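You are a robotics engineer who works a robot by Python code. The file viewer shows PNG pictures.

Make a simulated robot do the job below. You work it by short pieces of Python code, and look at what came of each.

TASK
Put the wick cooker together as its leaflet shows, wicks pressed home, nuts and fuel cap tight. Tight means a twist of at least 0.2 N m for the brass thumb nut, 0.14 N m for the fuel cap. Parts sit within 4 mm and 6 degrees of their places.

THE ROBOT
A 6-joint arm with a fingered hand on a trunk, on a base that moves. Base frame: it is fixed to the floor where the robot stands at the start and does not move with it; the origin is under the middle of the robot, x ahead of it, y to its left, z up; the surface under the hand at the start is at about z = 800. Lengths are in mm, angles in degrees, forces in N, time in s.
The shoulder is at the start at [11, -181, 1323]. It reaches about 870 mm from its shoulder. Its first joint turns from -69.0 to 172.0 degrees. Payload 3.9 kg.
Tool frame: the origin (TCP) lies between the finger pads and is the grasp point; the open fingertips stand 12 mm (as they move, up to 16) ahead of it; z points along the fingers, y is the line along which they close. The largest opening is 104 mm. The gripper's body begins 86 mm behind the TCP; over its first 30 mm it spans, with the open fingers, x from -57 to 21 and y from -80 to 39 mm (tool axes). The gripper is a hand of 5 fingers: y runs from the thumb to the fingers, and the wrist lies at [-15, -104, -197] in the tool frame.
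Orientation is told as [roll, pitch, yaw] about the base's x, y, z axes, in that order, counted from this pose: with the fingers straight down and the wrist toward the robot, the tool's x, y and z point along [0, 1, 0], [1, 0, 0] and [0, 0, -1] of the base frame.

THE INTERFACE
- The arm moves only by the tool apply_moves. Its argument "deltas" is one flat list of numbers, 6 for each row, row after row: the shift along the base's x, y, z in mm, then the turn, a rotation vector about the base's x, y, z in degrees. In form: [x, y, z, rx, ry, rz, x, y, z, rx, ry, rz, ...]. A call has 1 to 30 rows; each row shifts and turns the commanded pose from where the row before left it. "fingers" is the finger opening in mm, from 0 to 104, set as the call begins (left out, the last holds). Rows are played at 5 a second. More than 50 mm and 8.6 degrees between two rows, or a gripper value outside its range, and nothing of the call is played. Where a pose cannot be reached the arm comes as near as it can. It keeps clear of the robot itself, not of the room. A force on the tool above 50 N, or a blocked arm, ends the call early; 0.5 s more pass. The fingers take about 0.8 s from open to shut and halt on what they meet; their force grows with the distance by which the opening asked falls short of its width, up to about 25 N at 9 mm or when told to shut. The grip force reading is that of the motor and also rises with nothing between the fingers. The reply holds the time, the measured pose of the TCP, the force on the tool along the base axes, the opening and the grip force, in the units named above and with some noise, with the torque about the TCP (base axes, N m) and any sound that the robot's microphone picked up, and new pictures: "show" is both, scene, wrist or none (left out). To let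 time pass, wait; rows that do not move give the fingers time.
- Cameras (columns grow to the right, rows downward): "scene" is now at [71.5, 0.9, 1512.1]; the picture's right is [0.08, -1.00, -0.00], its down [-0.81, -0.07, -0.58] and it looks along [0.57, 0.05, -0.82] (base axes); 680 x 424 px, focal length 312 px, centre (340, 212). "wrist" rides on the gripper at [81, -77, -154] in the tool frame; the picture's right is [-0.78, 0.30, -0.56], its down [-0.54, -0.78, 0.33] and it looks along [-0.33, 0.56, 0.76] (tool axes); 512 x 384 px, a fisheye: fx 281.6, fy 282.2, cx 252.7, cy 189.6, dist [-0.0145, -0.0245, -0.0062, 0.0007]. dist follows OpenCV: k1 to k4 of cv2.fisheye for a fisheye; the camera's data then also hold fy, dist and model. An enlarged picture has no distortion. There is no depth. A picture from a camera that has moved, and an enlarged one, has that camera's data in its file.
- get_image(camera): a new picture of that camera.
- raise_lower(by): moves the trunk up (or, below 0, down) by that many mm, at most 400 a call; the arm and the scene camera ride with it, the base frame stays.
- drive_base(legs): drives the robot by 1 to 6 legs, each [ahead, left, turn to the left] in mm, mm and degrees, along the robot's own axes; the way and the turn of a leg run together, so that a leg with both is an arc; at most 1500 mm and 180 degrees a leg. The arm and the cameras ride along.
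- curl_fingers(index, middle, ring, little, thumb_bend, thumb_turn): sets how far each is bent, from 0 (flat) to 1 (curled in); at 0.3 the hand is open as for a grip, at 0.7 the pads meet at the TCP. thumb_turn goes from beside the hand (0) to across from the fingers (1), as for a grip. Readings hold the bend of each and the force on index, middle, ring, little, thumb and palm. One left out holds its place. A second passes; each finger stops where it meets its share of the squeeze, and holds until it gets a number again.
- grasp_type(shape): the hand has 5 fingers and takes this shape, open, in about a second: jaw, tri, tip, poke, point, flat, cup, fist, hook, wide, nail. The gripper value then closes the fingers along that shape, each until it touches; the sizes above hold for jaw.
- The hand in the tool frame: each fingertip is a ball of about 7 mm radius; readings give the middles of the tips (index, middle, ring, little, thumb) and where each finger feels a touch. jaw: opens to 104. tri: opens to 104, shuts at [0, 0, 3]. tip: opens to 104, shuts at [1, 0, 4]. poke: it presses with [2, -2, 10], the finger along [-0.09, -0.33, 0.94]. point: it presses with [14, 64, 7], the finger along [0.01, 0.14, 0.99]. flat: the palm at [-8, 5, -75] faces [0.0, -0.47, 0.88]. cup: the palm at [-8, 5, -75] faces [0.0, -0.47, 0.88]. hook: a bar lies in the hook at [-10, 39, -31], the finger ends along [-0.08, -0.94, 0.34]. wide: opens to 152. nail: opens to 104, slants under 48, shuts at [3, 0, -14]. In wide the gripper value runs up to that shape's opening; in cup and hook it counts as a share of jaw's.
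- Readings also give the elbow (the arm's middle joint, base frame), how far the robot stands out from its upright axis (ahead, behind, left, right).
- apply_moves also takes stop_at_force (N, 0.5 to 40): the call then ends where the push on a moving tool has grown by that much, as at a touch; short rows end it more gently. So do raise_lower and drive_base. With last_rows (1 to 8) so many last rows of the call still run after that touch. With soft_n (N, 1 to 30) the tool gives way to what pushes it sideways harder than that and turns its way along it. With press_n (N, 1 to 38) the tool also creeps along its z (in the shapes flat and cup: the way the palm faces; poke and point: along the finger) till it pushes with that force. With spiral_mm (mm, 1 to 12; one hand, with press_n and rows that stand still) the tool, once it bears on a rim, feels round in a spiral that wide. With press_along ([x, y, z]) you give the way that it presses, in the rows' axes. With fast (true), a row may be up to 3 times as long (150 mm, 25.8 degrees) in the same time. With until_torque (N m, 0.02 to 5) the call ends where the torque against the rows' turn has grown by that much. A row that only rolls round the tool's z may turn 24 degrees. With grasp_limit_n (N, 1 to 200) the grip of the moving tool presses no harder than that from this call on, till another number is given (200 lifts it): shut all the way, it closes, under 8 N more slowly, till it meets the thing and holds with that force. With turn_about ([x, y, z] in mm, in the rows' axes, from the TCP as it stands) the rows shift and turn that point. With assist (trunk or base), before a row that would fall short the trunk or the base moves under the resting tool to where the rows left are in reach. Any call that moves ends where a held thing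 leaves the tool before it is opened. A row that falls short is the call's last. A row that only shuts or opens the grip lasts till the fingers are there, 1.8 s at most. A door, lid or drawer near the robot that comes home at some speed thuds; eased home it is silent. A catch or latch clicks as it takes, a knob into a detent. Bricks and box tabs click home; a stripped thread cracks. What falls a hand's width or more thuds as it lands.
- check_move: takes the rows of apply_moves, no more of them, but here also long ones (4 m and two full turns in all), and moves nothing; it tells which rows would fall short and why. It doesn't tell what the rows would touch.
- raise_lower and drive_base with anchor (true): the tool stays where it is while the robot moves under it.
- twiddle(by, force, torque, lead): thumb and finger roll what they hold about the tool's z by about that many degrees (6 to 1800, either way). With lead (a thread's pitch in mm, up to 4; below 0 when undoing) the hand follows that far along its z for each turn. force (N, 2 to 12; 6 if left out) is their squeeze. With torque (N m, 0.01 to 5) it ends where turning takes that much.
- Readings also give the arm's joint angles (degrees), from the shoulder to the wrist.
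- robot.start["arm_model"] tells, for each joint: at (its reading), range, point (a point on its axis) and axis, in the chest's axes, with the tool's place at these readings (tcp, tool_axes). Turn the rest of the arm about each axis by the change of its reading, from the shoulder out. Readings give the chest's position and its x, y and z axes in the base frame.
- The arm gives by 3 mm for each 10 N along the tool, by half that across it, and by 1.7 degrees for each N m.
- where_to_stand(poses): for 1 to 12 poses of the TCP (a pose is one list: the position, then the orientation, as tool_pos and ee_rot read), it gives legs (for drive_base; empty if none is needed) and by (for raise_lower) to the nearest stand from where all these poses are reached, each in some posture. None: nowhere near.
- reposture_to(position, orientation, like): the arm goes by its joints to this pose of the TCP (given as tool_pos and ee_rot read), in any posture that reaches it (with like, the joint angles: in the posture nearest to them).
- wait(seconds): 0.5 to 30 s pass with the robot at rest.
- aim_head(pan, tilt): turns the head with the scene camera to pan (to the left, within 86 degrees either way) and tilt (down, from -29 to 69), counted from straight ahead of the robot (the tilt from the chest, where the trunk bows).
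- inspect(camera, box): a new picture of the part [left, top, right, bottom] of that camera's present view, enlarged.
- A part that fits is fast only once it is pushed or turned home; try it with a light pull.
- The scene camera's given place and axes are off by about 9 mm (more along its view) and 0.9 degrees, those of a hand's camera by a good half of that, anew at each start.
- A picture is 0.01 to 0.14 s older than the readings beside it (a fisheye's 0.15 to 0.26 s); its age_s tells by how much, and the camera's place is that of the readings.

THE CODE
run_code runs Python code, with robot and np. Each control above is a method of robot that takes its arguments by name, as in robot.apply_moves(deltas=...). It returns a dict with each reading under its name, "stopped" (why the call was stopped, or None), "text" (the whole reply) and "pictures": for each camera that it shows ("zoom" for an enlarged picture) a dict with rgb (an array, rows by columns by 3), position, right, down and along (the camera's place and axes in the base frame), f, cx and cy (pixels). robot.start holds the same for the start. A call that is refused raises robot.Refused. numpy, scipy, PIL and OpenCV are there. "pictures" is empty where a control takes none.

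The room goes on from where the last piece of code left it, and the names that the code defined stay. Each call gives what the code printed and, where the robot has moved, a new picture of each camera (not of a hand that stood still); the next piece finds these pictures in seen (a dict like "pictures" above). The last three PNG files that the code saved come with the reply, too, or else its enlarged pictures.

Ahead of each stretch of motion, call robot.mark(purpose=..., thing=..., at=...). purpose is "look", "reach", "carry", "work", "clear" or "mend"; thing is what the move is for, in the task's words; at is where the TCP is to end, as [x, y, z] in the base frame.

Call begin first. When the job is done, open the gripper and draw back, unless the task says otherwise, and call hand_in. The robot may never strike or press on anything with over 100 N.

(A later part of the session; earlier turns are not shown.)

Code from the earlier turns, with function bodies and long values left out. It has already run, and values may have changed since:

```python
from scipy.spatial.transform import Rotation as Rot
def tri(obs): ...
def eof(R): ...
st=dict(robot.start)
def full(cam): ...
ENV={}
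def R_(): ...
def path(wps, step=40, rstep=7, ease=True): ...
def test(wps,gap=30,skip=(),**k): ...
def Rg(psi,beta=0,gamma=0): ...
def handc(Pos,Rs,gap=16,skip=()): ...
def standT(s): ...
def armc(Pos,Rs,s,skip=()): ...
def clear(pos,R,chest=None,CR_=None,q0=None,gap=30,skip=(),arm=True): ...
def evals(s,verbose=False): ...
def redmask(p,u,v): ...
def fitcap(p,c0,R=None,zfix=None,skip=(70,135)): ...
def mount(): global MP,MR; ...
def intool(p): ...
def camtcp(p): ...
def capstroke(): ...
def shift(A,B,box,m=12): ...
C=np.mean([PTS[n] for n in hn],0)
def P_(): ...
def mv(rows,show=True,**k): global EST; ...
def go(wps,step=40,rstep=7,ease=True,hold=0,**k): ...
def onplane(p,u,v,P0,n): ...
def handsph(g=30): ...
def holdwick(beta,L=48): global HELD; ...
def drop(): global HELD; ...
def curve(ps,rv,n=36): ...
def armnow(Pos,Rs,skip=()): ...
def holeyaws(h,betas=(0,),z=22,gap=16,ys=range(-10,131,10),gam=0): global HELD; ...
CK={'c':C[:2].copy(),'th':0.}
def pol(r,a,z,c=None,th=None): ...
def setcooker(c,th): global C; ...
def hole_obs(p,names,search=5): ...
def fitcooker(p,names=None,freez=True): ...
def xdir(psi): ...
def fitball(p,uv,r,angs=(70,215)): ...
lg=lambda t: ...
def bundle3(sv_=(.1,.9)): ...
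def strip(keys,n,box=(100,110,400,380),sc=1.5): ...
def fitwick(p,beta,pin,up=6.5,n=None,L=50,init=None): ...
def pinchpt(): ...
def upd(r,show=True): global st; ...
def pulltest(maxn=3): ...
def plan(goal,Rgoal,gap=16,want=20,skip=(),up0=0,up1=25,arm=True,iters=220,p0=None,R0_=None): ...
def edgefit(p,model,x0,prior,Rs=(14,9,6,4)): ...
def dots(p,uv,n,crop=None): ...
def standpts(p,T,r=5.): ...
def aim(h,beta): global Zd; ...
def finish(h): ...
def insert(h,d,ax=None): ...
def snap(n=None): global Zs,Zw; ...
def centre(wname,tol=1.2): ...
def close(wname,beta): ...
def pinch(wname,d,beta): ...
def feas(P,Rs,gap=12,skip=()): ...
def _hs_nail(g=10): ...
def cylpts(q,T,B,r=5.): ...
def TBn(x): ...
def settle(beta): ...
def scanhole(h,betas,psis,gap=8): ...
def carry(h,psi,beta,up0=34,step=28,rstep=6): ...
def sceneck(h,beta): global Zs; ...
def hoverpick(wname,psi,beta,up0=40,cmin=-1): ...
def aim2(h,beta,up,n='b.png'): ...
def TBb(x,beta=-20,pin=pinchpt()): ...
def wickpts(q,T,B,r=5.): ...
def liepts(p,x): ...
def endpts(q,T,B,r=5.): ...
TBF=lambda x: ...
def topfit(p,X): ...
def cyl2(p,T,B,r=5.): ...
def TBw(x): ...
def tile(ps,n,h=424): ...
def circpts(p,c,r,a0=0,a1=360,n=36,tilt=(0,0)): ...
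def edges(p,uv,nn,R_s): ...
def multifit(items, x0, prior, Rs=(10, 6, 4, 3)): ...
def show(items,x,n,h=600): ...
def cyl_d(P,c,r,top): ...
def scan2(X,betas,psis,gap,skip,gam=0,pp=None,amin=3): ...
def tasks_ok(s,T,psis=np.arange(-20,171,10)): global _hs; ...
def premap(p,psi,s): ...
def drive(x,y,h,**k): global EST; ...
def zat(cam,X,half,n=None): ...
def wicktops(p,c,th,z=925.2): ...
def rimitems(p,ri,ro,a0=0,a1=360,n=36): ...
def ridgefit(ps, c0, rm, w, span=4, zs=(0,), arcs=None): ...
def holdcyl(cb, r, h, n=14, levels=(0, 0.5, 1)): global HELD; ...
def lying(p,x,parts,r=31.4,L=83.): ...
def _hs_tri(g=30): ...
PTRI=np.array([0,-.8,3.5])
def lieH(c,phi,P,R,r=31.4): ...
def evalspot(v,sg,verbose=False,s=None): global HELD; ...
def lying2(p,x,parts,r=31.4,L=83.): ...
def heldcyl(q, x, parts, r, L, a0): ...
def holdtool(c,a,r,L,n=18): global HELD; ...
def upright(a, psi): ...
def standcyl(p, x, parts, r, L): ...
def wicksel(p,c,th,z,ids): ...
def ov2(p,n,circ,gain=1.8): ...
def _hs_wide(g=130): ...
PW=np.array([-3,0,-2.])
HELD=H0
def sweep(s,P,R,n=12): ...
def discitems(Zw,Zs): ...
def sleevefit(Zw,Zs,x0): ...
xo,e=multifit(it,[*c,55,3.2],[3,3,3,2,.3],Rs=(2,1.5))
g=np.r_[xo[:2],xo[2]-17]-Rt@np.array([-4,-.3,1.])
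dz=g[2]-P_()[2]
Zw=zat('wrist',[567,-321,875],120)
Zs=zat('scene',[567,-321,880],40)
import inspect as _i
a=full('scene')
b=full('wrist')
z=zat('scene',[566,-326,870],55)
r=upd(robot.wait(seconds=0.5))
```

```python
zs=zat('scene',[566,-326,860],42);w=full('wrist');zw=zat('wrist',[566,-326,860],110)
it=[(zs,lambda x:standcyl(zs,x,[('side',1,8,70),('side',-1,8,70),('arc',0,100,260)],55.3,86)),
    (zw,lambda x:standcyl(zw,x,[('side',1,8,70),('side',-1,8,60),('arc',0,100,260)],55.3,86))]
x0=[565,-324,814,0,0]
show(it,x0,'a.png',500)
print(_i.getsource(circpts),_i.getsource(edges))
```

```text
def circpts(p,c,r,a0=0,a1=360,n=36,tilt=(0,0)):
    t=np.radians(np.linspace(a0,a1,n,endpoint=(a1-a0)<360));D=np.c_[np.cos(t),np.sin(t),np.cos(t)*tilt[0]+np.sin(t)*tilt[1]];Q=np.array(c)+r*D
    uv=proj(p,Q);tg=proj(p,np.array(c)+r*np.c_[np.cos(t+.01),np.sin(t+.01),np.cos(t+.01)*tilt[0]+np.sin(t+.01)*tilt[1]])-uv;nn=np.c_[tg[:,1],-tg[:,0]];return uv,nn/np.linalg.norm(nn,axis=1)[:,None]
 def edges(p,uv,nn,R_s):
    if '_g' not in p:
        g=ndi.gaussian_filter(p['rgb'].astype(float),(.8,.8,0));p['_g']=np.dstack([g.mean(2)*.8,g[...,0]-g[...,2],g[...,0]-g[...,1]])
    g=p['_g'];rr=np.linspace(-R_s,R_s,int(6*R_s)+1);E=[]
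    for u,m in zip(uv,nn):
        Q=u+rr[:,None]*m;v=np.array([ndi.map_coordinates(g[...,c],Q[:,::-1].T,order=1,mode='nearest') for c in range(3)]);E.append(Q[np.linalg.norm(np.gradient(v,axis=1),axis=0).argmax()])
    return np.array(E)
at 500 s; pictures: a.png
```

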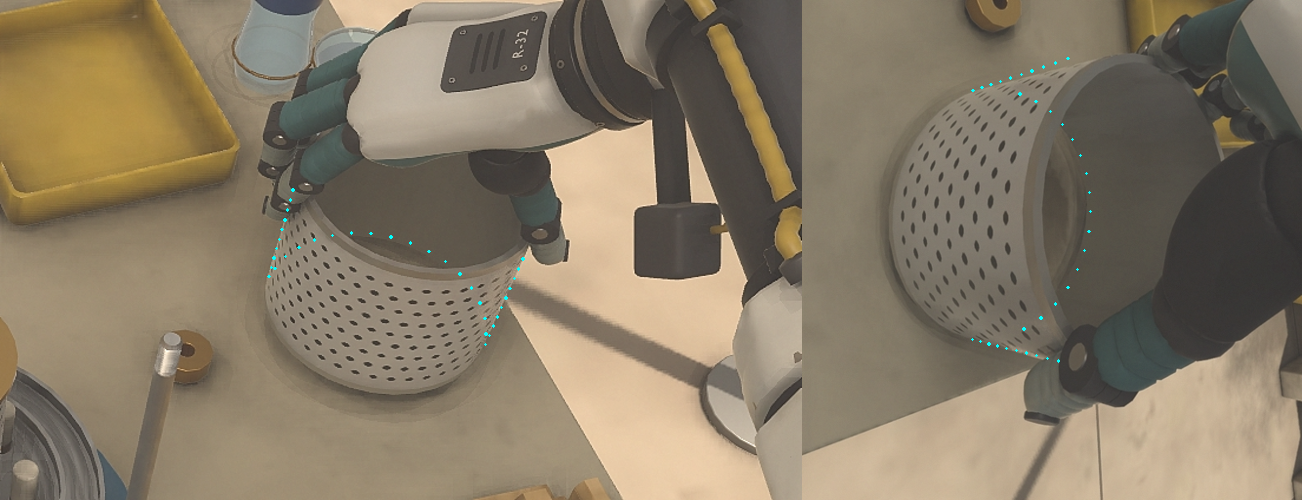

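```python
def tubeitems(p,r,ri,L,sides=(8,70),bot=(-75,75),top=(-70,70),far=None):
    out=[(p,lambda x:standcyl(p,x,[('side',1,*sides),('side',-1,*sides)]+([('arc',0,*bot)] if bot else []),r,L))]
    if top: out.append((p,lambda x:standcyl(p,x,[('arc',L,*top)],ri,L)))
    if far: out.append((p,lambda x:standcyl(p,x,[('arc',L,*far)],ri,L)))
    return out
it=tubeitems(zs,55.3,51.9,86,(8,66))+tubeitems(zw,55.3,51.9,86,(8,60),top=(-60,60),far=(-140,-75))
x,e=multifit(it,x0,[10,10,10,10,10]);print(x.round(1),e);show(it,x,'a.png',600)
for sub in (it[:2],it[2:]): print(multifit(sub,x,[10,10,10,10,10],(4,3)))
```

```text
code182:7: RuntimeWarning: invalid value encountered in sqrt
  n=sg*s*np.sqrt(1-(r/D)**2)-f*r/D
[ 566.8 -323.2  816.8   -0.    -2.3] 1.0531547015446683
(array([ 567.2, -324.1,  815.8,    0.6,   -1.2]), np.float64(0.29035398355747966))
(array([ 566.3, -323.3,  816.5,    0.3,   -2.2]), np.float64(0.9946064595724233))
at 500 s; pictures: a.png
```

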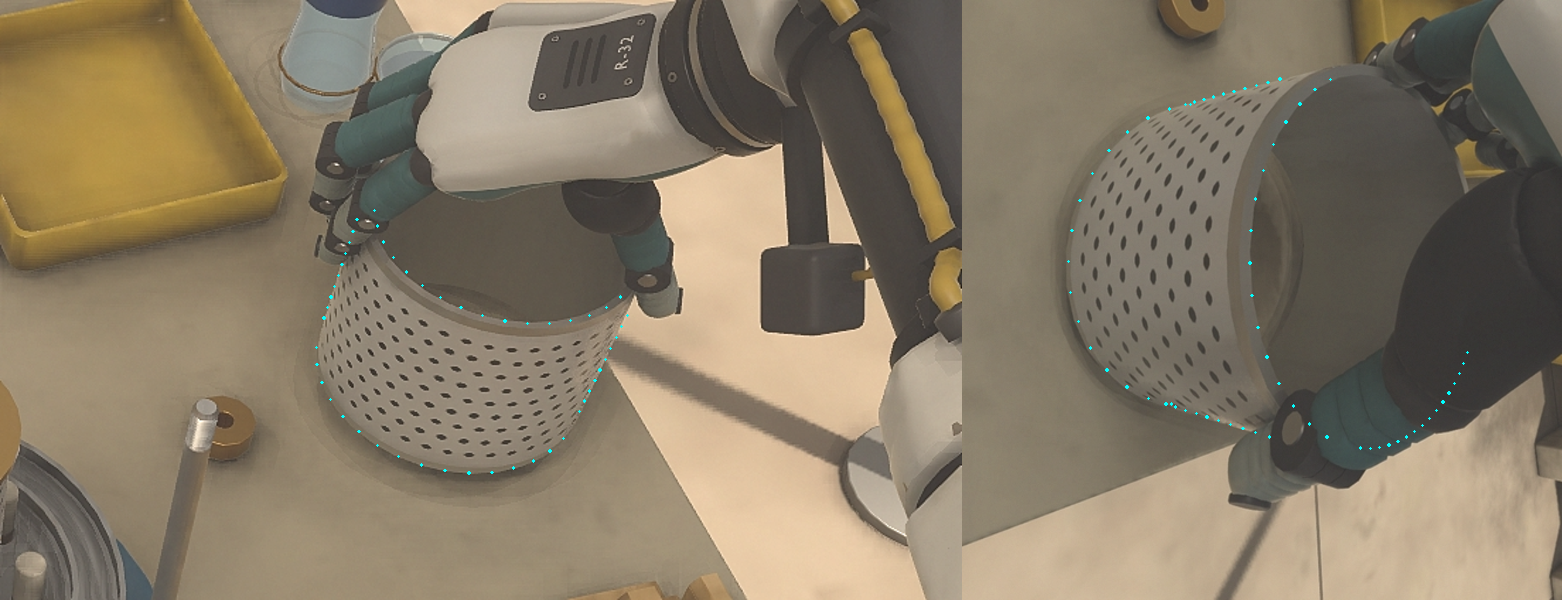

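```python
it=tubeitems(zs,55.3,51.9,86,(8,60))+tubeitems(zw,55.3,51.9,86,(8,55),top=(-55,60),far=(70,105))
x,e=multifit(it,x0,[10,10,10,10,10]);print(x.round(1),e)
R=R_();p=P_()
ax=np.array([np.radians(x[3]),np.radians(x[4]),1.]);ax/=np.linalg.norm(ax)
FT=R.T@(x[:3]-p);AT=R.T@ax;print(FT.round(1),AT.round(3))
ENV.pop('outer',None)
holdtool(FT+AT*43,AT,55.3,86)
for psi in (75,85,90,95,100,105,110):
    Rr=upright(AT,psi);P=np.array([412.7,-77.4,900])-Rr@FT
    out=[]
    for dz in (0,40,80,130):
        sv=HELD;HELD=np.zeros((0,4));c,q,e=clear(P+[0,0,dz],Rr,gap=124);HELD=sv
        out.append((c[0],round(e,1)))
    print(psi,P.round(1),eof(Rr).round(1),out,q.round())
```

```text
[ 568.6 -324.5  817.3   -3.8   -0.2] 0.8192418293204375
[12.3 -2.9 65.9] [-0.2 -0.  -1. ]
75 [412.8 -72.5 966.9] [-11.6   1.5  75. ] [((8, 'rodR', 'hand40'), np.float64(0.0)), ((8, 'rodR', 'hand40'), np.float64(0.0)), ((23, 'rodR', 'hand40'), np.float64(0.0)), ((69, 'rodR', 'hand40'), np.float64(0.0))] [  25.   25.    0.  127.   52. -109.  -28.]
85 [412.  -72.6 966.9] [-11.6   1.5  85. ] [((10, 'inner', 'hand45'), np.float64(0.0)), ((13, 'rodR', 'hand43'), np.float64(0.0)), ((26, 'rodR', 'hand40'), np.float64(0.0)), ((71, 'rodR', 'hand40'), np.float64(0.0))] [  26.   29.    0.  125.   62. -108.  -34.]
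90 [411.6 -72.7 966.9] [-11.6   1.5  90. ] [((10, 'inner', 'hand45'), np.float64(0.0)), ((17, 'rodR', 'hand43'), np.float64(0.0)), ((29, 'rodR', 'hand40'), np.float64(0.0)), ((72, 'rodR', 'hand40'), np.float64(0.0))] [  26.   30.    0.  123.   66. -108.  -38.]
95 [411.1 -72.8 966.9] [-11.6   1.5  95. ] [((10, 'inner', 'hand45'), np.float64(0.0)), ((21, 'rodR', 'hand43'), np.float64(0.0)), ((33, 'rodR', 'hand40'), np.float64(0.0)), ((73, 'rodL', 'hand0'), np.float64(0.0))] [  27.   31.    0.  122.   69. -109.  -42.]
100 [410.8 -73.  966.9] [-11.6   1.5 100. ] [((10, 'inner', 'hand45'), np.float64(0.0)), ((18, 'rodL', 'hand5'), np.float64(0.0)), ((30, 'rodL', 'hand0'), np.float64(0.0)), ((70, 'rodL', 'hand0'), np.float64(0.0))] [  28.   31.    0.  120.   73. -110.  -46.]
105 [410.4 -73.1 966.9] [-11.6   1.5 105. ] [((9, 'inner', 'hand45'), np.float64(0.0)), ((13, 'rodL', 'hand5'), np.float64(0.0)), ((25, 'rodL', 'hand0'), np.float64(0.0)), ((67, 'rodL', 'hand0'), np.float64(0.0))] [  29.   31.    0.  118.   75. -112.  -50.]
110 [410.  -73.4 966.9] [-11.6   1.5 110. ] [((8, 'rodL', 'hand4'), np.float64(0.0)), ((8, 'rodL', 'hand4'), np.float64(0.0)), ((20, 'rodL', 'hand0'), np.float64(0.0)), ((65, 'rodL', 'hand0'), np.float64(0.0))] [  31.   31.    0.  116.   78. -114.  -54.]
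at 500 s; pictures: none, as the robot has not moved
```

```python
x=np.array([567.,-323.7,816.2,0.,-1.5]);ax=np.array([np.radians(x[3]),np.radians(x[4]),1.]);ax/=np.linalg.norm(ax)
FT=R.T@(x[:3]-p);AT=R.T@ax;holdtool(FT+AT*43,AT,55.3,86);print(FT.round(1),AT.round(3))
Rr=upright(AT,93);PF=np.array([412.7,-77.4,900])-Rr@FT;print(PF,eof(Rr))
Rm=upright(AT,74);Rn=upright(AT,86)
wps=[([562,-316,950],upright(AT,68)),([535,-275,1070],Rm),([465,-160,1118],Rn),([PF[0],PF[1],1102],Rr)]
print(test(wps,gap=116,step=28,rstep=6))
rows,poses=path(wps,28,6)
for pp,RR in poses: print(pp.round(),clear(pp,RR,gap=116)[0][0],clear(pp,RR,gap=116)[1].round())
```

```text
[14.3 -2.9 66.5] [-0.3 -0.  -1. ]
[408.4 -73.2 967.8] [-15.6   1.3  93. ]
18 rows; every row is in reach ; clear [(22, 'rodR', 'hand81'), (24, 'rodR', 'hand82'), (25, 'rodR', 'hand80'), (26, 'rodB', 'hand71')] q [  25.   32.    0.  126.   67. -105.  -41.]
(True, 22)
[ 565. -320.  897.] (29, 'glass4', 'hand89') [ 28.  42.   0.  60.  67. -70. -78.]
[ 564. -318.  924.] (30, 'glass4', 'hand71') [ 27.  44.   0.  66.  67. -72. -74.]
[ 562. -316.  950.] (32, 'glass4', 'hand71') [ 26.  46.   0.  71.  68. -74. -70.]
[ 559. -312.  976.] (45, 'glass4', 'hand71') [ 26.  48.   0.  76.  69. -76. -66.]
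[ 555. -306. 1001.] (66, 'glass4', 'hand71') [ 26.  50.   0.  80.  70. -78. -63.]
[ 550. -298. 1026.] (90, 'glass4', 'hand70') [ 26.  52.   0.  83.  72. -80. -61.]
[ 544. -288. 1049.] (114, 'glass4', 'hand70') [ 26.  53.   0.  87.  74. -82. -58.]
[ 535. -275. 1070.] (136, 'rodR', 'hand78') [ 27.  54.   0.  91.  76. -84. -56.]
[ 524. -257. 1085.] (117, 'rodR', 'hand78') [ 26.  55.   0.  96.  77. -86. -53.]
[ 511. -236. 1097.] (95, 'rodR', 'hand78') [ 26.  55.   0. 100.  78. -87. -51.]
[ 499. -215. 1106.] (75, 'rodR', 'hand78') [ 26.  55.   0. 104.  79. -88. -49.]
[ 486. -194. 1113.] (58, 'rodR', 'hand78') [ 26.  53.   0. 108.  79. -90. -47.]
[ 472. -171. 1117.] (43, 'rodR', 'hand79') [ 26.  51.   0. 112.  78. -92. -45.]
[ 458. -149. 1118.] (32, 'rodR', 'hand79') [ 26.  49.   0. 116.  77. -94. -43.]
[ 444. -127. 1116.] (25, 'rodR', 'hand80') [ 26.  45.   0. 119.  75. -97. -42.]
[ 430. -105. 1112.] (22, 'rodR', 'hand81') [  26.   41.    0.  122.   73. -100.  -41.]
[ 415.  -84. 1106.] (24, 'rodR', 'hand82') [  25.   35.    0.  125.   69. -103.  -40.]
[ 408.  -73. 1102.] (29, 'rodB', 'hand70') [  25.   32.    0.  126.   67. -105.  -41.]
at 500 s; pictures: scene, wrist
```

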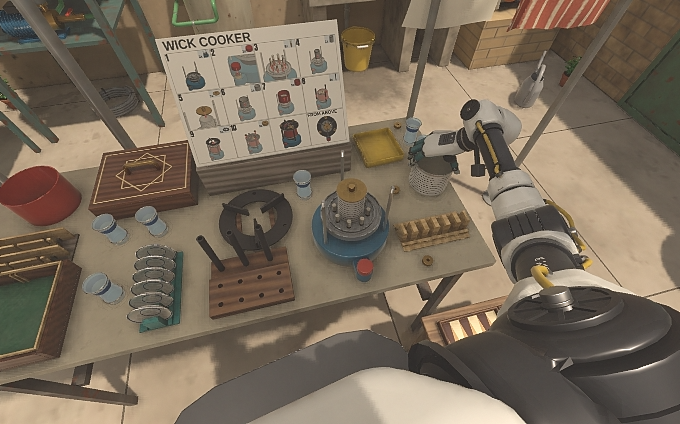

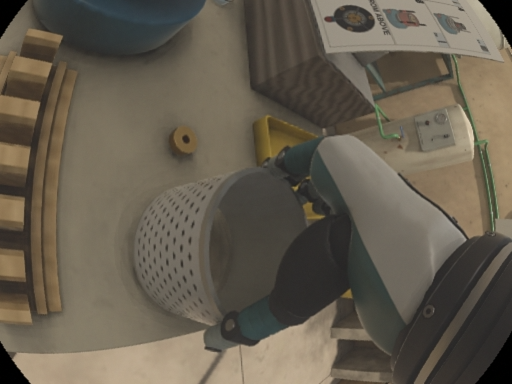

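```python
robot.mark(purpose="carry",thing="outer perforated sleeve",at=[round(v) for v in PF])
wps=[([562,-316,950],upright(AT,68)),([535,-275,1070],Rm),([465,-160,1120],Rn),([PF[0]+3,PF[1]-4,1108],Rr),([PF[0],PF[1],1085],Rr)]
ok,cl=test(wps,gap=116,step=26,rstep=6)
if ok and cl>14:
    r=go(wps,step=26,rstep=6,hold=3)
    print(r['touch'],r['finger forces'],r['finger_gap'])
    c=P_()+R_()@FT;print('foot',c)
    zs=zat('scene',c+[0,0,-20],70);zw=zat('wrist',c+[0,0,0],130);tile([zs,zw],'a.png',640)
```

```text
19 rows; every row is in reach ; clear [(25, 'rodR', 'hand81'), (27, 'rodB', 'hand70'), (27, 'rodL', 'hand76'), (27, 'rodR', 'hand82')] q [  22.   32.    0.  126.   65. -104.  -43.]
t 501.6 pos [555.0, -306.5, 998.5] rot [-15.8, 1.7, 69.1] F [-0.3, 0.2, 0.5] M [0.03, 0.0, 0.01] gap 95.4 ff [0.2, 0.0, 0.0, 0.0, 0.0, 0.1] STOP stopped in row 7: the held thing left the tool; the commanded pose is  
Traceback (most recent call last):
  File "code214", line 6, in <module>
    print(r['touch'],r['finger forces'],r['finger_gap'])
          ~^^^^^^^^^
KeyError: 'touch'
at 502 s; pictures: scene, wrist
```

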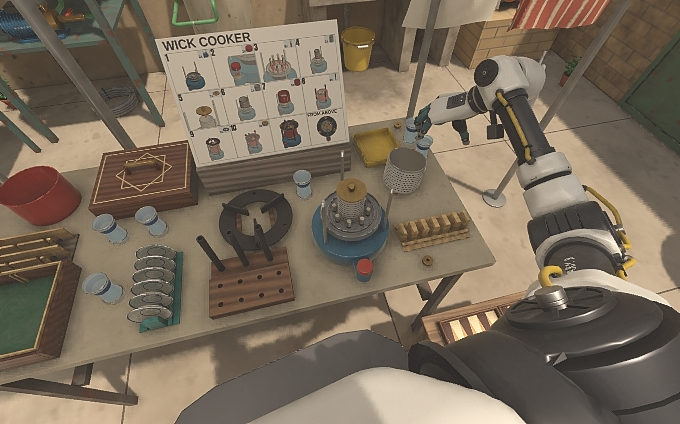

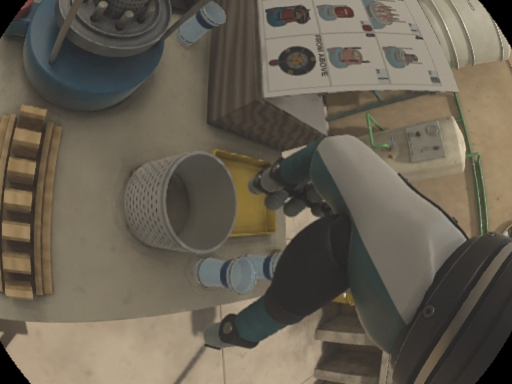

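```python
print(st['text'])
drop()
zs=zat('scene',[590,-250,830],50);zw=zat('wrist',[580,-250,830],90);tile([zs,zw],'a.png',700)
```

```text
clock: 501.6
tool_pos: [555.0, -306.5, 998.5]
ee_rot: [-15.8, 1.7, 69.1]
wrist_force: [-0.3, 0.2, 0.5]
moment: [0.03, 0.0, 0.01]
finger_gap: 95.4
gripper_force: 0.1
shape: wide
bend: [0.36, 0.45, 0.43, 0.41, 0.19, 1.0]
finger forces: [0.2, 0.0, 0.0, 0.0, 0.0, 0.1]
fingertips: [[6.3, 46.8, 5.5], [-10.4, 39.6, 3.5], [-28.1, 42.2, 0.3], [-43.3, 47.3, -14.1], [-0.3, -66.9, -3.1]]
joint angles: [24.8, 50.0, 0.0, 81.2, 69.7, -77.5, -62.2]
elbow: [170.5, -360.7, 1142.4]
joints allow a turn about the tool's z of: [240.0, -60.0]
trunk travel left (down, up): [-425.0, 32.0]
robot x, y, heading: [-87.6, 11.2, 18.0]
stands out: [580.0, 297.0, 295.0, 604.0]
chest position: [-112.1, -4.0, 1322.3]
chest axes: [[0.9495, 0.3138, -0.0045], [-0.3138, 0.9495, 0.0043], [0.0056, -0.0026, 1.0]]
head pan, tilt: [-22.1, 53.9]
stopped in row 7: the held thing left the tool; the commanded pose is now the measured one
at 504 s; pictures: a.png
```

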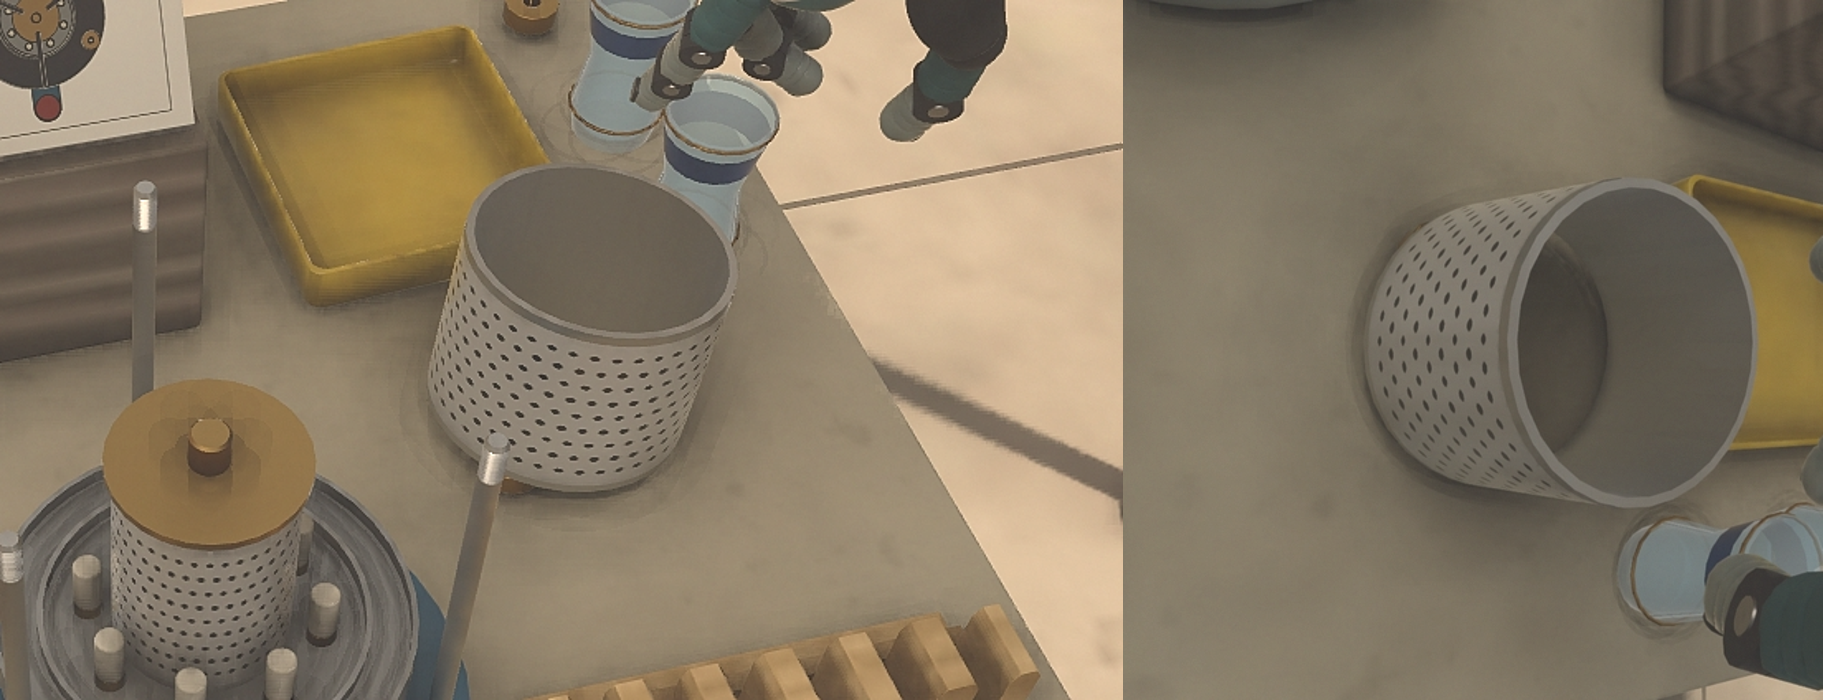

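```python
zs=zat('scene',[585,-245,845],36);zw=zat('wrist',[580,-250,845],75)
def rim2(p,r,L,a0=-180,a1=180):
    return (p,lambda x:standcyl(p,x,[('arc',L,a0,(a0+a1)/2),('arc',L,(a0+a1)/2,a1)],r,L))
def tube3(p,r,ri,L,sides=(8,70),bot=(-70,70)):
    return [(p,lambda x:standcyl(p,x,[('side',1,*sides),('side',-1,*sides)]+([('arc',0,*bot)] if bot else []),r,L)),rim2(p,ri,L),rim2(p,r,L,100,260)]
tile([zs,zw],'b.png',600)
print(zs['rgb'].shape,zw['rgb'].shape)
print(np.round(_hs_tri(3),0)[:60].tolist())
```

```text
(424, 680, 3) (512, 512, 3)
[[7.0, 9.0, 4.0, 8.0], [7.0, 13.0, -0.0, 8.0], [7.0, 17.0, -5.0, 8.0], [8.0, 20.0, -9.0, 8.0], [8.0, 24.0, -16.0, 8.0], [8.0, 29.0, -22.0, 9.0], [8.0, 33.0, -29.0, 9.0], [9.0, 31.0, -43.0, 10.0], [9.0, 30.0, -56.0, 10.0], [10.0, 28.0, -70.0, 11.0], [-8.0, 9.0, 4.0, 8.0], [-9.0, 14.0, -1.0, 8.0], [-9.0, 19.0, -5.0, 8.0], [-9.0, 23.0, -10.0, 8.0], [-9.0, 28.0, -17.0, 8.0], [-9.0, 32.0, -24.0, 9.0], [-10.0, 37.0, -31.0, 9.0], [-10.0, 34.0, -46.0, 10.0], [-10.0, 31.0, -60.0, 10.0], [-10.0, 28.0, -75.0, 11.0], [-29.0, 26.0, -77.0, 11.0], [-28.0, 25.0, -66.0, 10.0], [-28.0, 23.0, -55.0, 10.0], [-27.0, 22.0, -44.0, 9.0], [-26.0, 12.0, -48.0, 9.0], [-25.0, 3.0, -52.0, 8.0], [-24.0, -7.0, -56.0, 8.0], [-47.0, 20.0, -78.0, 11.0], [-45.0, 18.0, -69.0, 10.0], [-44.0, 16.0, -61.0, 10.0], [-42.0, 14.0, -52.0, 9.0], [-40.0, 7.0, -56.0, 9.0], [-38.0, -1.0, -59.0, 8.0], [-36.0, -8.0, -63.0, 8.0], [0.0, -9.0, 3.0, 9.0], [0.0, -13.0, -1.0, 9.0], [0.0, -16.0, -4.0, 10.0], [0.0, -19.0, -8.0, 10.0], [0.0, -24.0, -19.0, 12.0], [0.0, -29.0, -29.0, 13.0], [0.0, -34.0, -40.0, 15.0], [0.0, -35.0, -53.0, 16.0], [0.0, -35.0, -67.0, 16.0], [0.0, -35.0, -80.0, 17.0], [6.0, 15.0, -88.0, 17.0], [6.0, 2.0, -94.0, 17.0], [6.0, -10.0, -100.0, 17.0], [6.0, -22.0, -106.0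, 17.0], [6.0, -35.0, -112.0, 17.0], [-10.0, 15.0, -88.0, 17.0], [-10.0, 2.0, -94.0, 17.0], [-10.0, -10.0, -100.0, 17.0], [-10.0, -22.0, -106.0, 17.0], [-10.0, -35.0, -112.0, 17.0], [-26.0, 15.0, -88.0, 17.0], [-26.0, 2.0, -94.0, 17.0], [-26.0, -10.0, -100.0, 17.0], [-26.0, -22.0, -106.0, 17.0], [-26.0, -35.0, -112.0, 17.0], [-41.0, 15.0, -88.0, 17.0]]
at 507 s; pictures: b.png
```

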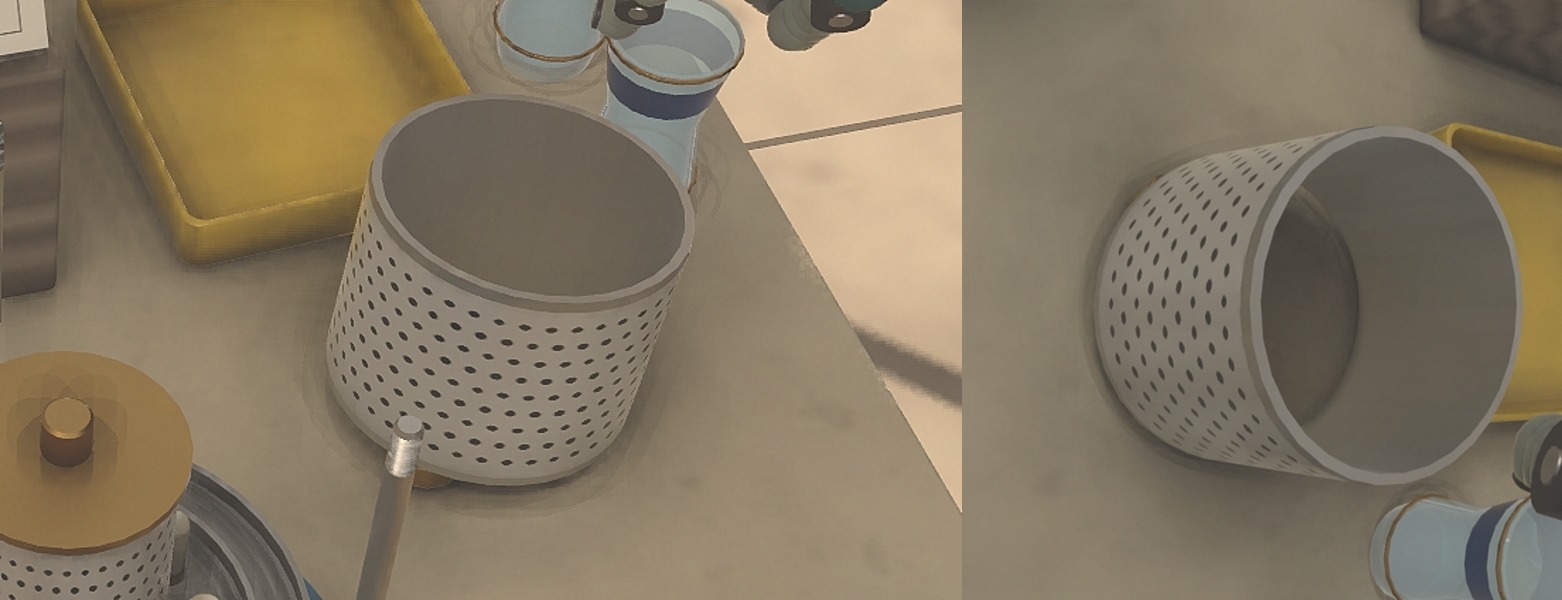

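```python
s1=600/424;s2=600/512
ct=tri([(zs,np.array([532,200])/s1),(zw,np.array([1388-962,305])/s2)]) if False else None
```

```text
at 507 s; pictures: none, as the robot has not moved
```

```python
ct,res=tri([(zs,532/s1,200/s1),(zw,(1388-962)/s2,305/s2)]);print(ct,res)
it=tube3(zs,55.3,51.9,86)+tube3(zw,55.3,51.9,86)
best=None
for tx,ty in [(0,0),(4,-4),(6,0),(0,-6)]:
    a=np.array([np.radians(tx),np.radians(ty),1]);x0=np.r_[ct-86*a/np.linalg.norm(a),tx,ty]
    x,e=multifit(it,x0,[10,10,10,10,10],(16,10,6,4,3));print(x.round(1),e)
    if best is None or e<best[1]: best=(x,e)
xs=best[0];show(it,xs,'a.png',600)
for sub in (it[:3],it[3:]): print(multifit(sub,xs,[10,10,10,10,10],(4,3)))
```

```text
[ 588.4 -256.9  888. ] [2.1 2.1]
[ 582.2 -249.   806.     5.3   -5. ] 0.5689634279391207
[ 582.2 -249.   806.     5.3   -5. ] 0.6334582502381993
[ 582.2 -249.1  806.     5.3   -5. ] 0.6128139290030847
[ 582.2 -249.   806.     5.3   -5. ] 0.6412069249311165
(array([ 585.6, -250. ,  803.4,    5.5,   -4.9]), np.float64(0.3663718721609702))
(array([ 582. , -249.2,  806.1,    5.4,   -5. ]), np.float64(0.326342289002727))
at 507 s; pictures: a.png
```

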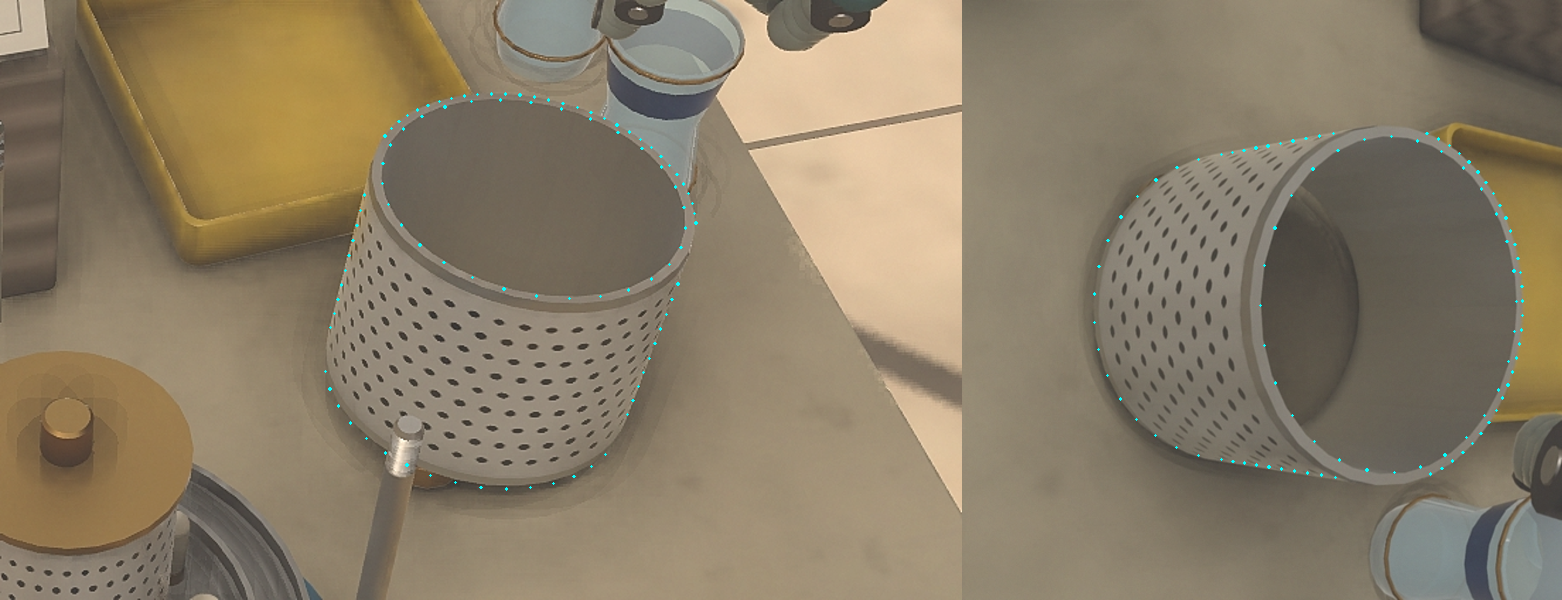

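```python
zc=zat('scene',[413,-77,945],38)
it=[(zc,lambda x:circpts(zc,[x[0],x[1],987],x[2],-70,90,30))]
x,e=multifit(it,[414.5,-76.5,35],[5,5,5]);print('disc',x,e)
it2=[(zc,lambda x:circpts(zc,[x[0],x[1],987],x[2],0,360,40))]
x2,e=multifit(it2,x,[5,5,5],(4,3));print('disc',x2,e)
it3=it2+[(zc,lambda x:circpts(zc,[412.7,-77.4,904],57,0,360,40)),(zc,lambda x:circpts(zc,[412.7,-77.4,906],74.5,0,360,40))]
show(it3,x2,'a.png',900)
import __main__
_hs=_hs_tri
def Rtilt(a):
    a=np.array(a,float);a/=np.linalg.norm(a);v=np.cross([0,0,1.],a);s=np.linalg.norm(v)
    return Rot.from_rotvec(v/max(s,1e-9)*np.arcsin(s)).as_matrix()
def wallpose(foot,axis,rm,L,psi,beta,gam,depth):
    T=Rtilt(axis);Rr=T@Rg(psi,beta,gam);X=np.array(foot)+T@np.array([rm*np.cos(np.radians(psi)),rm*np.sin(np.radians(psi)),L-depth])
    return X-Rr@PTRI,Rr
axs_=np.array([np.radians(5.3),np.radians(-5),1.]);fs=np.array([582.3,-249.1,806.3])
for beta in (0,-10):
  for psi in (50,60,70,80):
    P1,R1=wallpose(fs,axs_,53.6,86,psi,beta,10,10.5);c,q,e=clear(P1,R1,gap=30,skip=('nut2',))
    P2,R2=wallpose([412.7,-77.4,900],[0,0,1],53.6,86,psi,beta,10,10.5);c2,q2,e2=clear(P2,R2,gap=3,skip=('inner',))
    c3,q3,e3=clear(P2+[0,0,150],R2,gap=3)
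    print(beta,psi,P1.round(),c[:2],q.round(),round(e,1),'|',c2[:2],q2.round(),round(e2,1),'|',q3.round(),round(e3,1))
```

```text
disc [414.6 -76.3  33.9] 0.022544614456995946
disc [414.5 -76.2  34. ] 0.23052462760637715
0 50 [ 625. -214.  885.] [(42, 'tray', 'hand10'), (68, 'leaf', 'hand6')] [ 58.  24.   0.  25.  39. -73. -58.] 37.3 | [(5, 'rodB', 'hand30'), (12, 'knob', 'hand39')] [  25.    4.    0.  104.   18. -105.  -24.] 0.0 | [  43.    5.    0.  110.   23. -115.  -16.] 62.4
0 60 [ 617. -208.  886.] [(46, 'tray', 'hand10'), (61, 'leaf', 'hand6')] [ 59.  24.   0.  24.  40. -77. -68.] 38.9 | [(12, 'knob', 'hand39'), (19, 'rodB', 'hand31')] [  26.    4.    0.  104.   23. -107.  -32.] 0.0 | [  43.    6.    0.  110.   30. -115.  -21.] 72.9
0 70 [ 608. -204.  887.] [(51, 'tray', 'hand10'), (56, 'leaf', 'hand16')] [ 59.  24.   0.  23.  41. -81. -77.] 40.0 | [(12, 'knob', 'hand39'), (32, 'rodB', 'hand32')] [  26.    4.    0.  104.   27. -110.  -39.] 0.0 | [  43.    7.    0.  111.   37. -115.  -25.] 84.6
0 80 [ 599. -202.  888.] [(55, 'lbox', 'hand16'), (55, 'leaf', 'hand16')] [ 60.  23.   0.  22.  42. -84. -87.] 40.5 | [(13, 'knob', 'hand39'), (42, 'h7', 'hand34')] [  26.    4.    0.  104.   31. -114.  -47.] 0.0 | [  44.    8.    0.  111.   44. -115.  -30.] 97.2
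-10 50 [ 624. -213.  885.] [(43, 'tray', 'hand10'), (64, 'leaf', 'hand8')] [ 58.  22.   0.  23.  34. -65. -61.] 8.5 | [(12, 'knob', 'hand39'), (15, 'rodB', 'hand30')] [  23.   -3.    0.  106.    4. -101.  -33.] 0.0 | [  41.   -3.    0.  112.    5. -115.  -31.] 51.4
-10 60 [ 617. -208.  886.] [(47, 'tray', 'hand10'), (59, 'leaf', 'hand6')] [ 58.  23.   0.  24.  38. -69. -71.] 8.7 | [(12, 'knob', 'hand39'), (29, 'rodB', 'hand30')] [  23.   -2.    0.  108.   10. -104.  -41.] 0.0 | [  41.   -2.    0.  114.   13. -115.  -35.] 65.1
-10 70 [ 608. -204.  887.] [(52, 'tray', 'hand10'), (55, 'leaf', 'hand16')] [ 58.  24.   0.  25.  41. -74. -81.] 10.2 | [(13, 'knob', 'hand39'), (42, 'h7', 'hand0')] [  22.   -1.    0.  109.   16. -106.  -48.] 0.0 | [  41.    0.    0.  116.   21. -115.  -38.] 79.3
-10 80 [ 599. -202.  888.] [(57, 'lbox', 'hand16'), (57, 'leaf', 'hand16')] [ 57.  24.   0.  27.  44. -80. -90.] 12.9 | [(13, 'knob', 'hand39'), (42, 'h7', 'hand0')] [  22.    1.    0.  110.   22. -109.  -55.] 0.0 | [  41.    3.    0.  117.   31. -115.  -41.] 92.1
at 509 s; pictures: a.png
```

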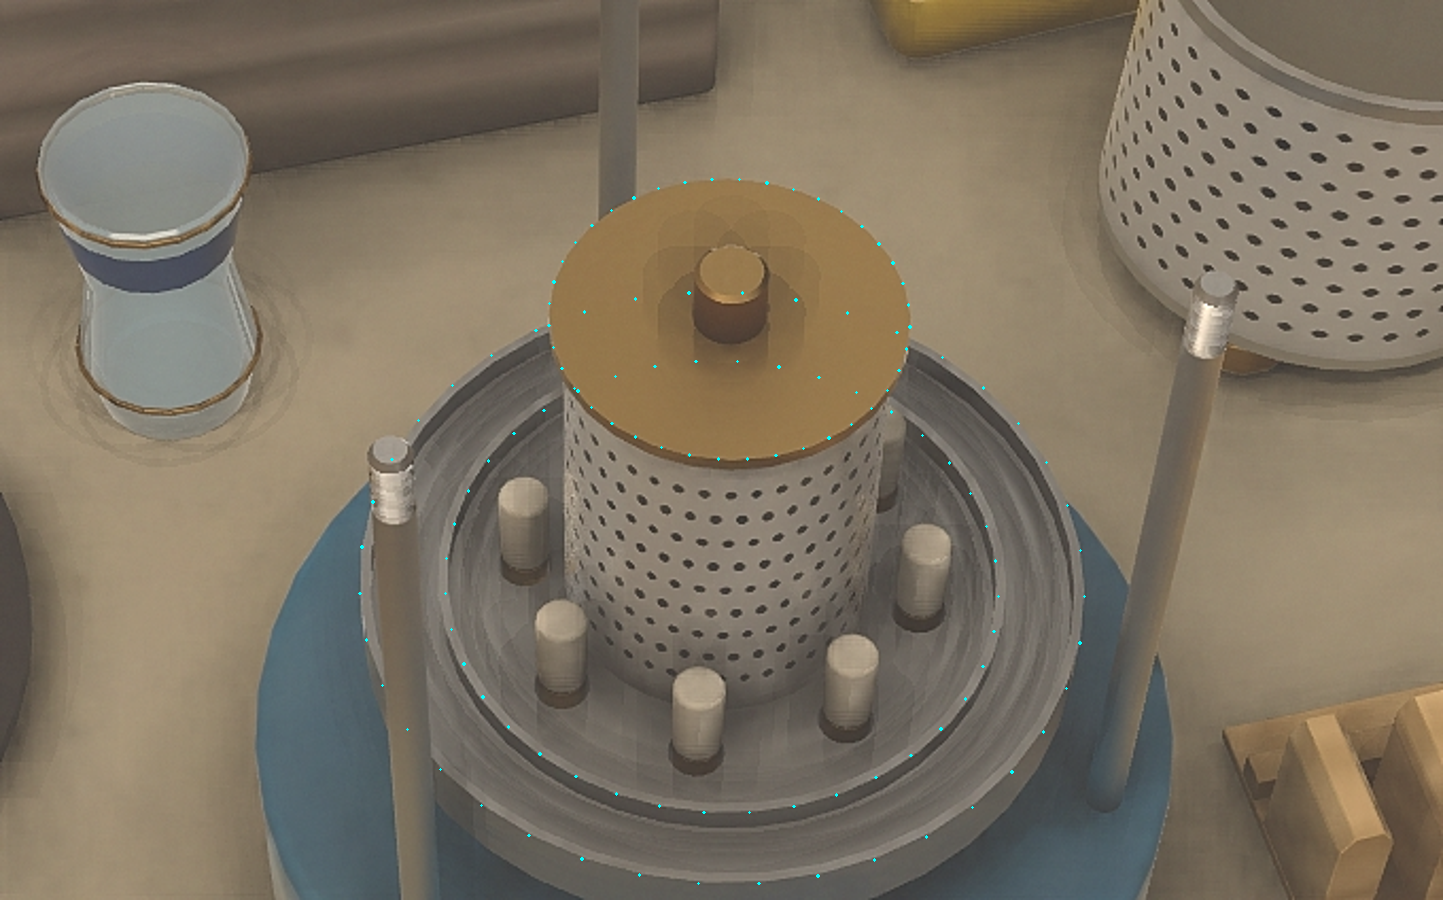

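```python
ENV['inner']=(np.array([414.5,-76.2]),34,987)
def wallpose2(foot,axis,rm,L,psi,beta,gam,depth):
    T=Rtilt(axis);Rr=T@Rg(psi,beta,gam);X=np.array(foot)+T@np.array([-rm*np.cos(np.radians(psi)),-rm*np.sin(np.radians(psi)),L-depth])
    return X-Rr@PTRI,Rr
for beta in (0,-10):
  for psi in (10,20,30,90,100,110,120):
    P1,R1=wallpose2(fs,axs_,53.6,86,psi,beta,-11,10.5);c,q,e=clear(P1,R1,gap=30,skip=('nut2',))
    P2,R2=wallpose2([412.7,-77.4,900],[0,0,1],53.6,86,psi,beta,-11,10.5);c2,q2,e2=clear(P2,R2,gap=3)
    c3,q3,e3=clear(P2+[0,0,130],R2,gap=3)
    print(beta,psi,P1.round(),c[:1],q.round(),round(e,1),'|',c2[:3],q2.round(),round(e2,1),'|',q3.round(),round(e3,1))
```

```text
0 10 [ 537. -265.  889.] [(46, 'rodR', 'cam')] [  8.  37.   0.  87.  37. -51.   9.] 0.0 | [(-2, 'inner', 'hand12'), (16, 'knob', 'hand15'), (21, 'rodR', 'hand30')] [ -7.  -7.   0. 134. -10. -79.   2.] 0.0 | [  16.   -8.    0.  144.  -14. -110.   -4.] 0.0
0 20 [ 539. -274.  888.] [(65, 'toast', 'hand37')] [  9.  41.   0.  83.  53. -50.  -8.] 0.0 | [(-2, 'inner', 'hand12'), (13, 'rodR', 'hand30'), (16, 'knob', 'hand15')] [ -9.   7.   0. 136.   5. -78.   4.] 0.0 | [  11.   11.    0.  144.   11. -109.    9.] 18.9
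0 30 [ 543. -283.  887.] [(67, 'toast', 'hand37')] [ 14.  44.   0.  75.  68. -53. -27.] 0.0 | [(-2, 'inner', 'hand12'), (8, 'rodR', 'hand31'), (16, 'knob', 'hand15')] [-12.  23.   0. 136.  21. -72.   7.] 0.0 | [-21.  88.   0. 144.  28. -51.  65.] 22.3
0 90 [ 589. -309.  880.] [(43, 'glass4', 'hand30')] [  61.   35.    0.   12.   62. -100. -113.] 121.7 | [(-4, 'inner', 'hand12'), (13, 'rodR', 'hand39'), (14, 'knob', 'hand15')] [ 12.  45.   0. 104.  89. -85. -55.] 0.0 | [ 22.  55.   0. 111. 100. -88. -41.] 0.0
0 100 [ 599. -308.  879.] [(37, 'glass4', 'hand38')] [  61.   33.    0.   14.   57. -106. -120.] 142.0 | [(-4, 'inner', 'hand12'), (14, 'knob', 'hand15'), (28, 'rodR', 'hand39')] [ 20.  39.   0.  95.  88. -97. -65.] 0.0 | [  30.   47.    0.  103.  100. -102.  -49.] 0.0
0 110 [ 608. -306.  879.] [(21, 'glass4', 'hand39')] [  50.   33.    0.   35.   62. -113. -118.] 153.5 | [(-4, 'inner', 'hand12'), (13, 'knob', 'hand15'), (42, 'rodB', 'hand29')] [  28.   34.    0.   87.   85. -109.  -73.] 0.0 | [  37.   40.    0.   95.   98. -114.  -56.] 0.0
0 120 [ 616. -302.  878.] [(6, 'glass4', 'hand38')] [  58.   31.    0.   23.   49. -109. -133.] 147.8 | [(-5, 'inner', 'hand12'), (13, 'knob', 'hand15'), (31, 'rodB', 'hand30')] [  35.   29.    0.   78.   80. -115.  -83.] 19.4 | [  44.   35.    0.   86.   94. -115.  -64.] 54.0
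-10 10 [ 537. -265.  889.] [(24, 'rodR', 'cam')] [  8.  32.   0.  89.  21. -54.  10.] 0.0 | [(-3, 'inner', 'hand3'), (15, 'knob', 'hand15'), (33, 'rodR', 'hand30')] [ -5. -18.   0. 131. -26. -74.  -9.] 0.0 | [  17.  -22.    0.  139.  -34. -101.  -21.] 0.0
-10 20 [ 539. -274.  888.] [(39, 'rodR', 'cam')] [  7.  37.   0.  87.  36. -50.  -3.] 0.0 | [(-3, 'inner', 'hand3'), (15, 'knob', 'hand15'), (24, 'rodR', 'hand30')] [ -7.  -7.   0. 134. -11. -78. -11.] 0.0 | [  16.   -9.    0.  143.  -15. -109.  -17.] 0.0
-10 30 [ 543. -282.  887.] [(66, 'rodR', 'cam')] [  9.  41.   0.  83.  52. -49. -20.] 0.0 | [(-3, 'inner', 'hand3'), (15, 'knob', 'hand15'), (18, 'rodR', 'hand30')] [ -9.   7.   0. 136.   5. -77.  -9.] 0.0 | [  11.   10.    0.  144.    9. -108.   -4.] 18.1
-10 90 [ 589. -309.  880.] [(53, 'glass4', 'hand30')] [  60.   36.    0.   10.   67.  -93. -119.] 93.2 | [(-3, 'inner', 'hand12'), (6, 'rodR', 'hand41'), (14, 'knob', 'hand15')] [  4.  50.   0. 112.  87. -71. -58.] 0.0 | [ 13.  66.   0. 119. 100. -70. -45.] 0.0
-10 100 [ 598. -308.  879.] [(41, 'glass4', 'hand38')] [  53.   37.    0.   23.   68.  -92. -119.] 85.4 | [(-3, 'inner', 'hand12'), (14, 'knob', 'hand15'), (21, 'rodR', 'hand41')] [ 12.  45.   0. 104.  90. -84. -68.] 0.0 | [ 22.  56.   0. 111. 101. -87. -54.] 0.0
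-10 110 [ 607. -306.  879.] [(25, 'glass4', 'hand38')] [  54.   35.    0.   24.   63. -101. -127.] 116.1 | [(-4, 'inner', 'hand12'), (13, 'knob', 'hand15'), (34, 'rodR', 'hand44')] [ 20.  40.   0.  96.  89. -96. -77.] 0.0 | [  30.   48.    0.  103.  100. -101.  -62.] 0.0
-10 120 [ 615. -302.  878.] [(10, 'glass4', 'hand38')] [  55.   33.    0.   25.   57. -108. -136.] 141.8 | [(-4, 'inner', 'hand12'), (13, 'knob', 'hand15'), (38, 'rodR', 'hand8')] [  27.   34.    0.   87.   86. -108.  -86.] 0.0 | [  37.   41.    0.   95.   98. -113.  -69.] 0.0
at 509 s; pictures: none, as the robot has not moved
```

```python
GAM=-14
P1,R1=wallpose2(fs,axs_,53.6,86,38,0,GAM,11);an=axs_/np.linalg.norm(axs_)
print(P1,eof(R1))
ENV['outer']=(np.array([588.,-254.]),57,899)
wps=[(P1+an*70,Rot.from_rotvec(.8*(Rot.from_matrix(R1@R_().T)).as_rotvec()).as_matrix()@R_()),(P1+an*30,R1)]
ok,cl=test(wps,gap=32,step=30,rstep=7)
print(clear(P1,R1,gap=32,skip=('outer','nut2')))
```

```text
[ 547.3 -289.   885.3] [  7.3 -12.8  36.3]
8 rows; every row is in reach ; clear [(9, 'outer', 'hand10'), (19, 'outer', 'hand34'), (84, 'outer', 'hand0'), (86, 'glass4', 'hand10')] q [ 17.  48.   0.  71.  81. -57. -40.]
([(68, 'toast', 'hand38'), (80, 'glass4', 'hand13'), (104, 'tray', 'hand10')], array([ 17.8,  44.9,   0. ,  66.7,  80.8, -55.5, -44.7]), np.float64(3.327255669617593e-13))
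at 511 s; pictures: scene, wrist
```

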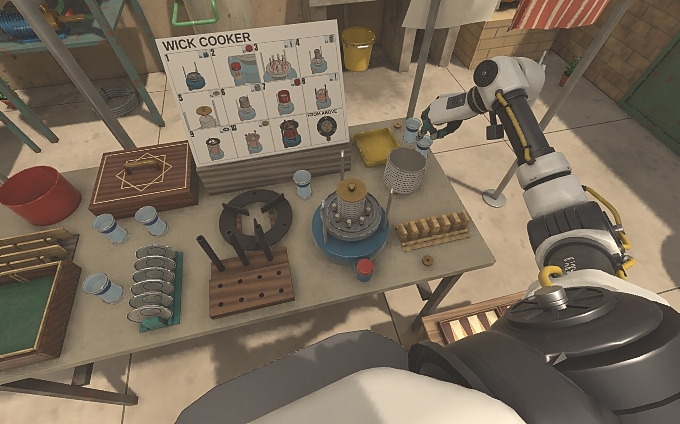

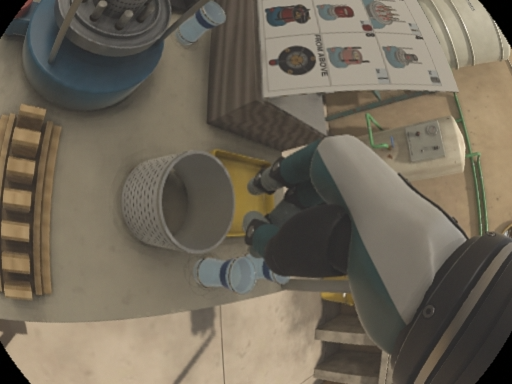

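```python
robot.mark(purpose="mend",thing="outer perforated sleeve",at=[round(v) for v in P1])
r=upd(robot.grasp_type(shape="tri"))
wps=[(P1+an*70,Rot.from_rotvec(.8*(Rot.from_matrix(R1@R_().T)).as_rotvec()).as_matrix()@R_()),(P1+an*32,R1)]
r=go(wps,step=30,rstep=7,hold=3,fingers=32,grasp_limit_n=16)
print(r['fingertips'])
zs=zat('scene',[575,-260,870],42);zw=zat('wrist',[575,-260,860],120)
it=tube3(zs,55.3,51.9,86)+tube3(zw,55.3,51.9,86)
show(it,xs,'a.png',600)
```

```text
t 512.1 pos [555.8, -305.8, 997.6] rot [-15.9, 1.7, 69.1] F [0.4, 0.5, 0.0] M [0.03, -0.02, -0.03] gap 97.4 ff [0.0, 0.1, 0.0, 0.1, 0.0, 0.1]  
t 514.3 pos [548.8, -292.4, 916.6] rot [7.2, -13.0, 36.4] F [0.28, -0.13, -0.11] M [0.01, 0.0, 0.0] gap 29.4 ff [0.1, 0.0, 0.0, 0.1, 0.0, 0.0]  
[[8.7, 23.2, 4.3], [-9.1, 22.9, 3.7], [-25.5, -7.7, -54.9], [-37.3, -7.9, -62.4], [-0.1, -24.1, 3.1]]
at 514 s; pictures: scene, wrist, a.png
```

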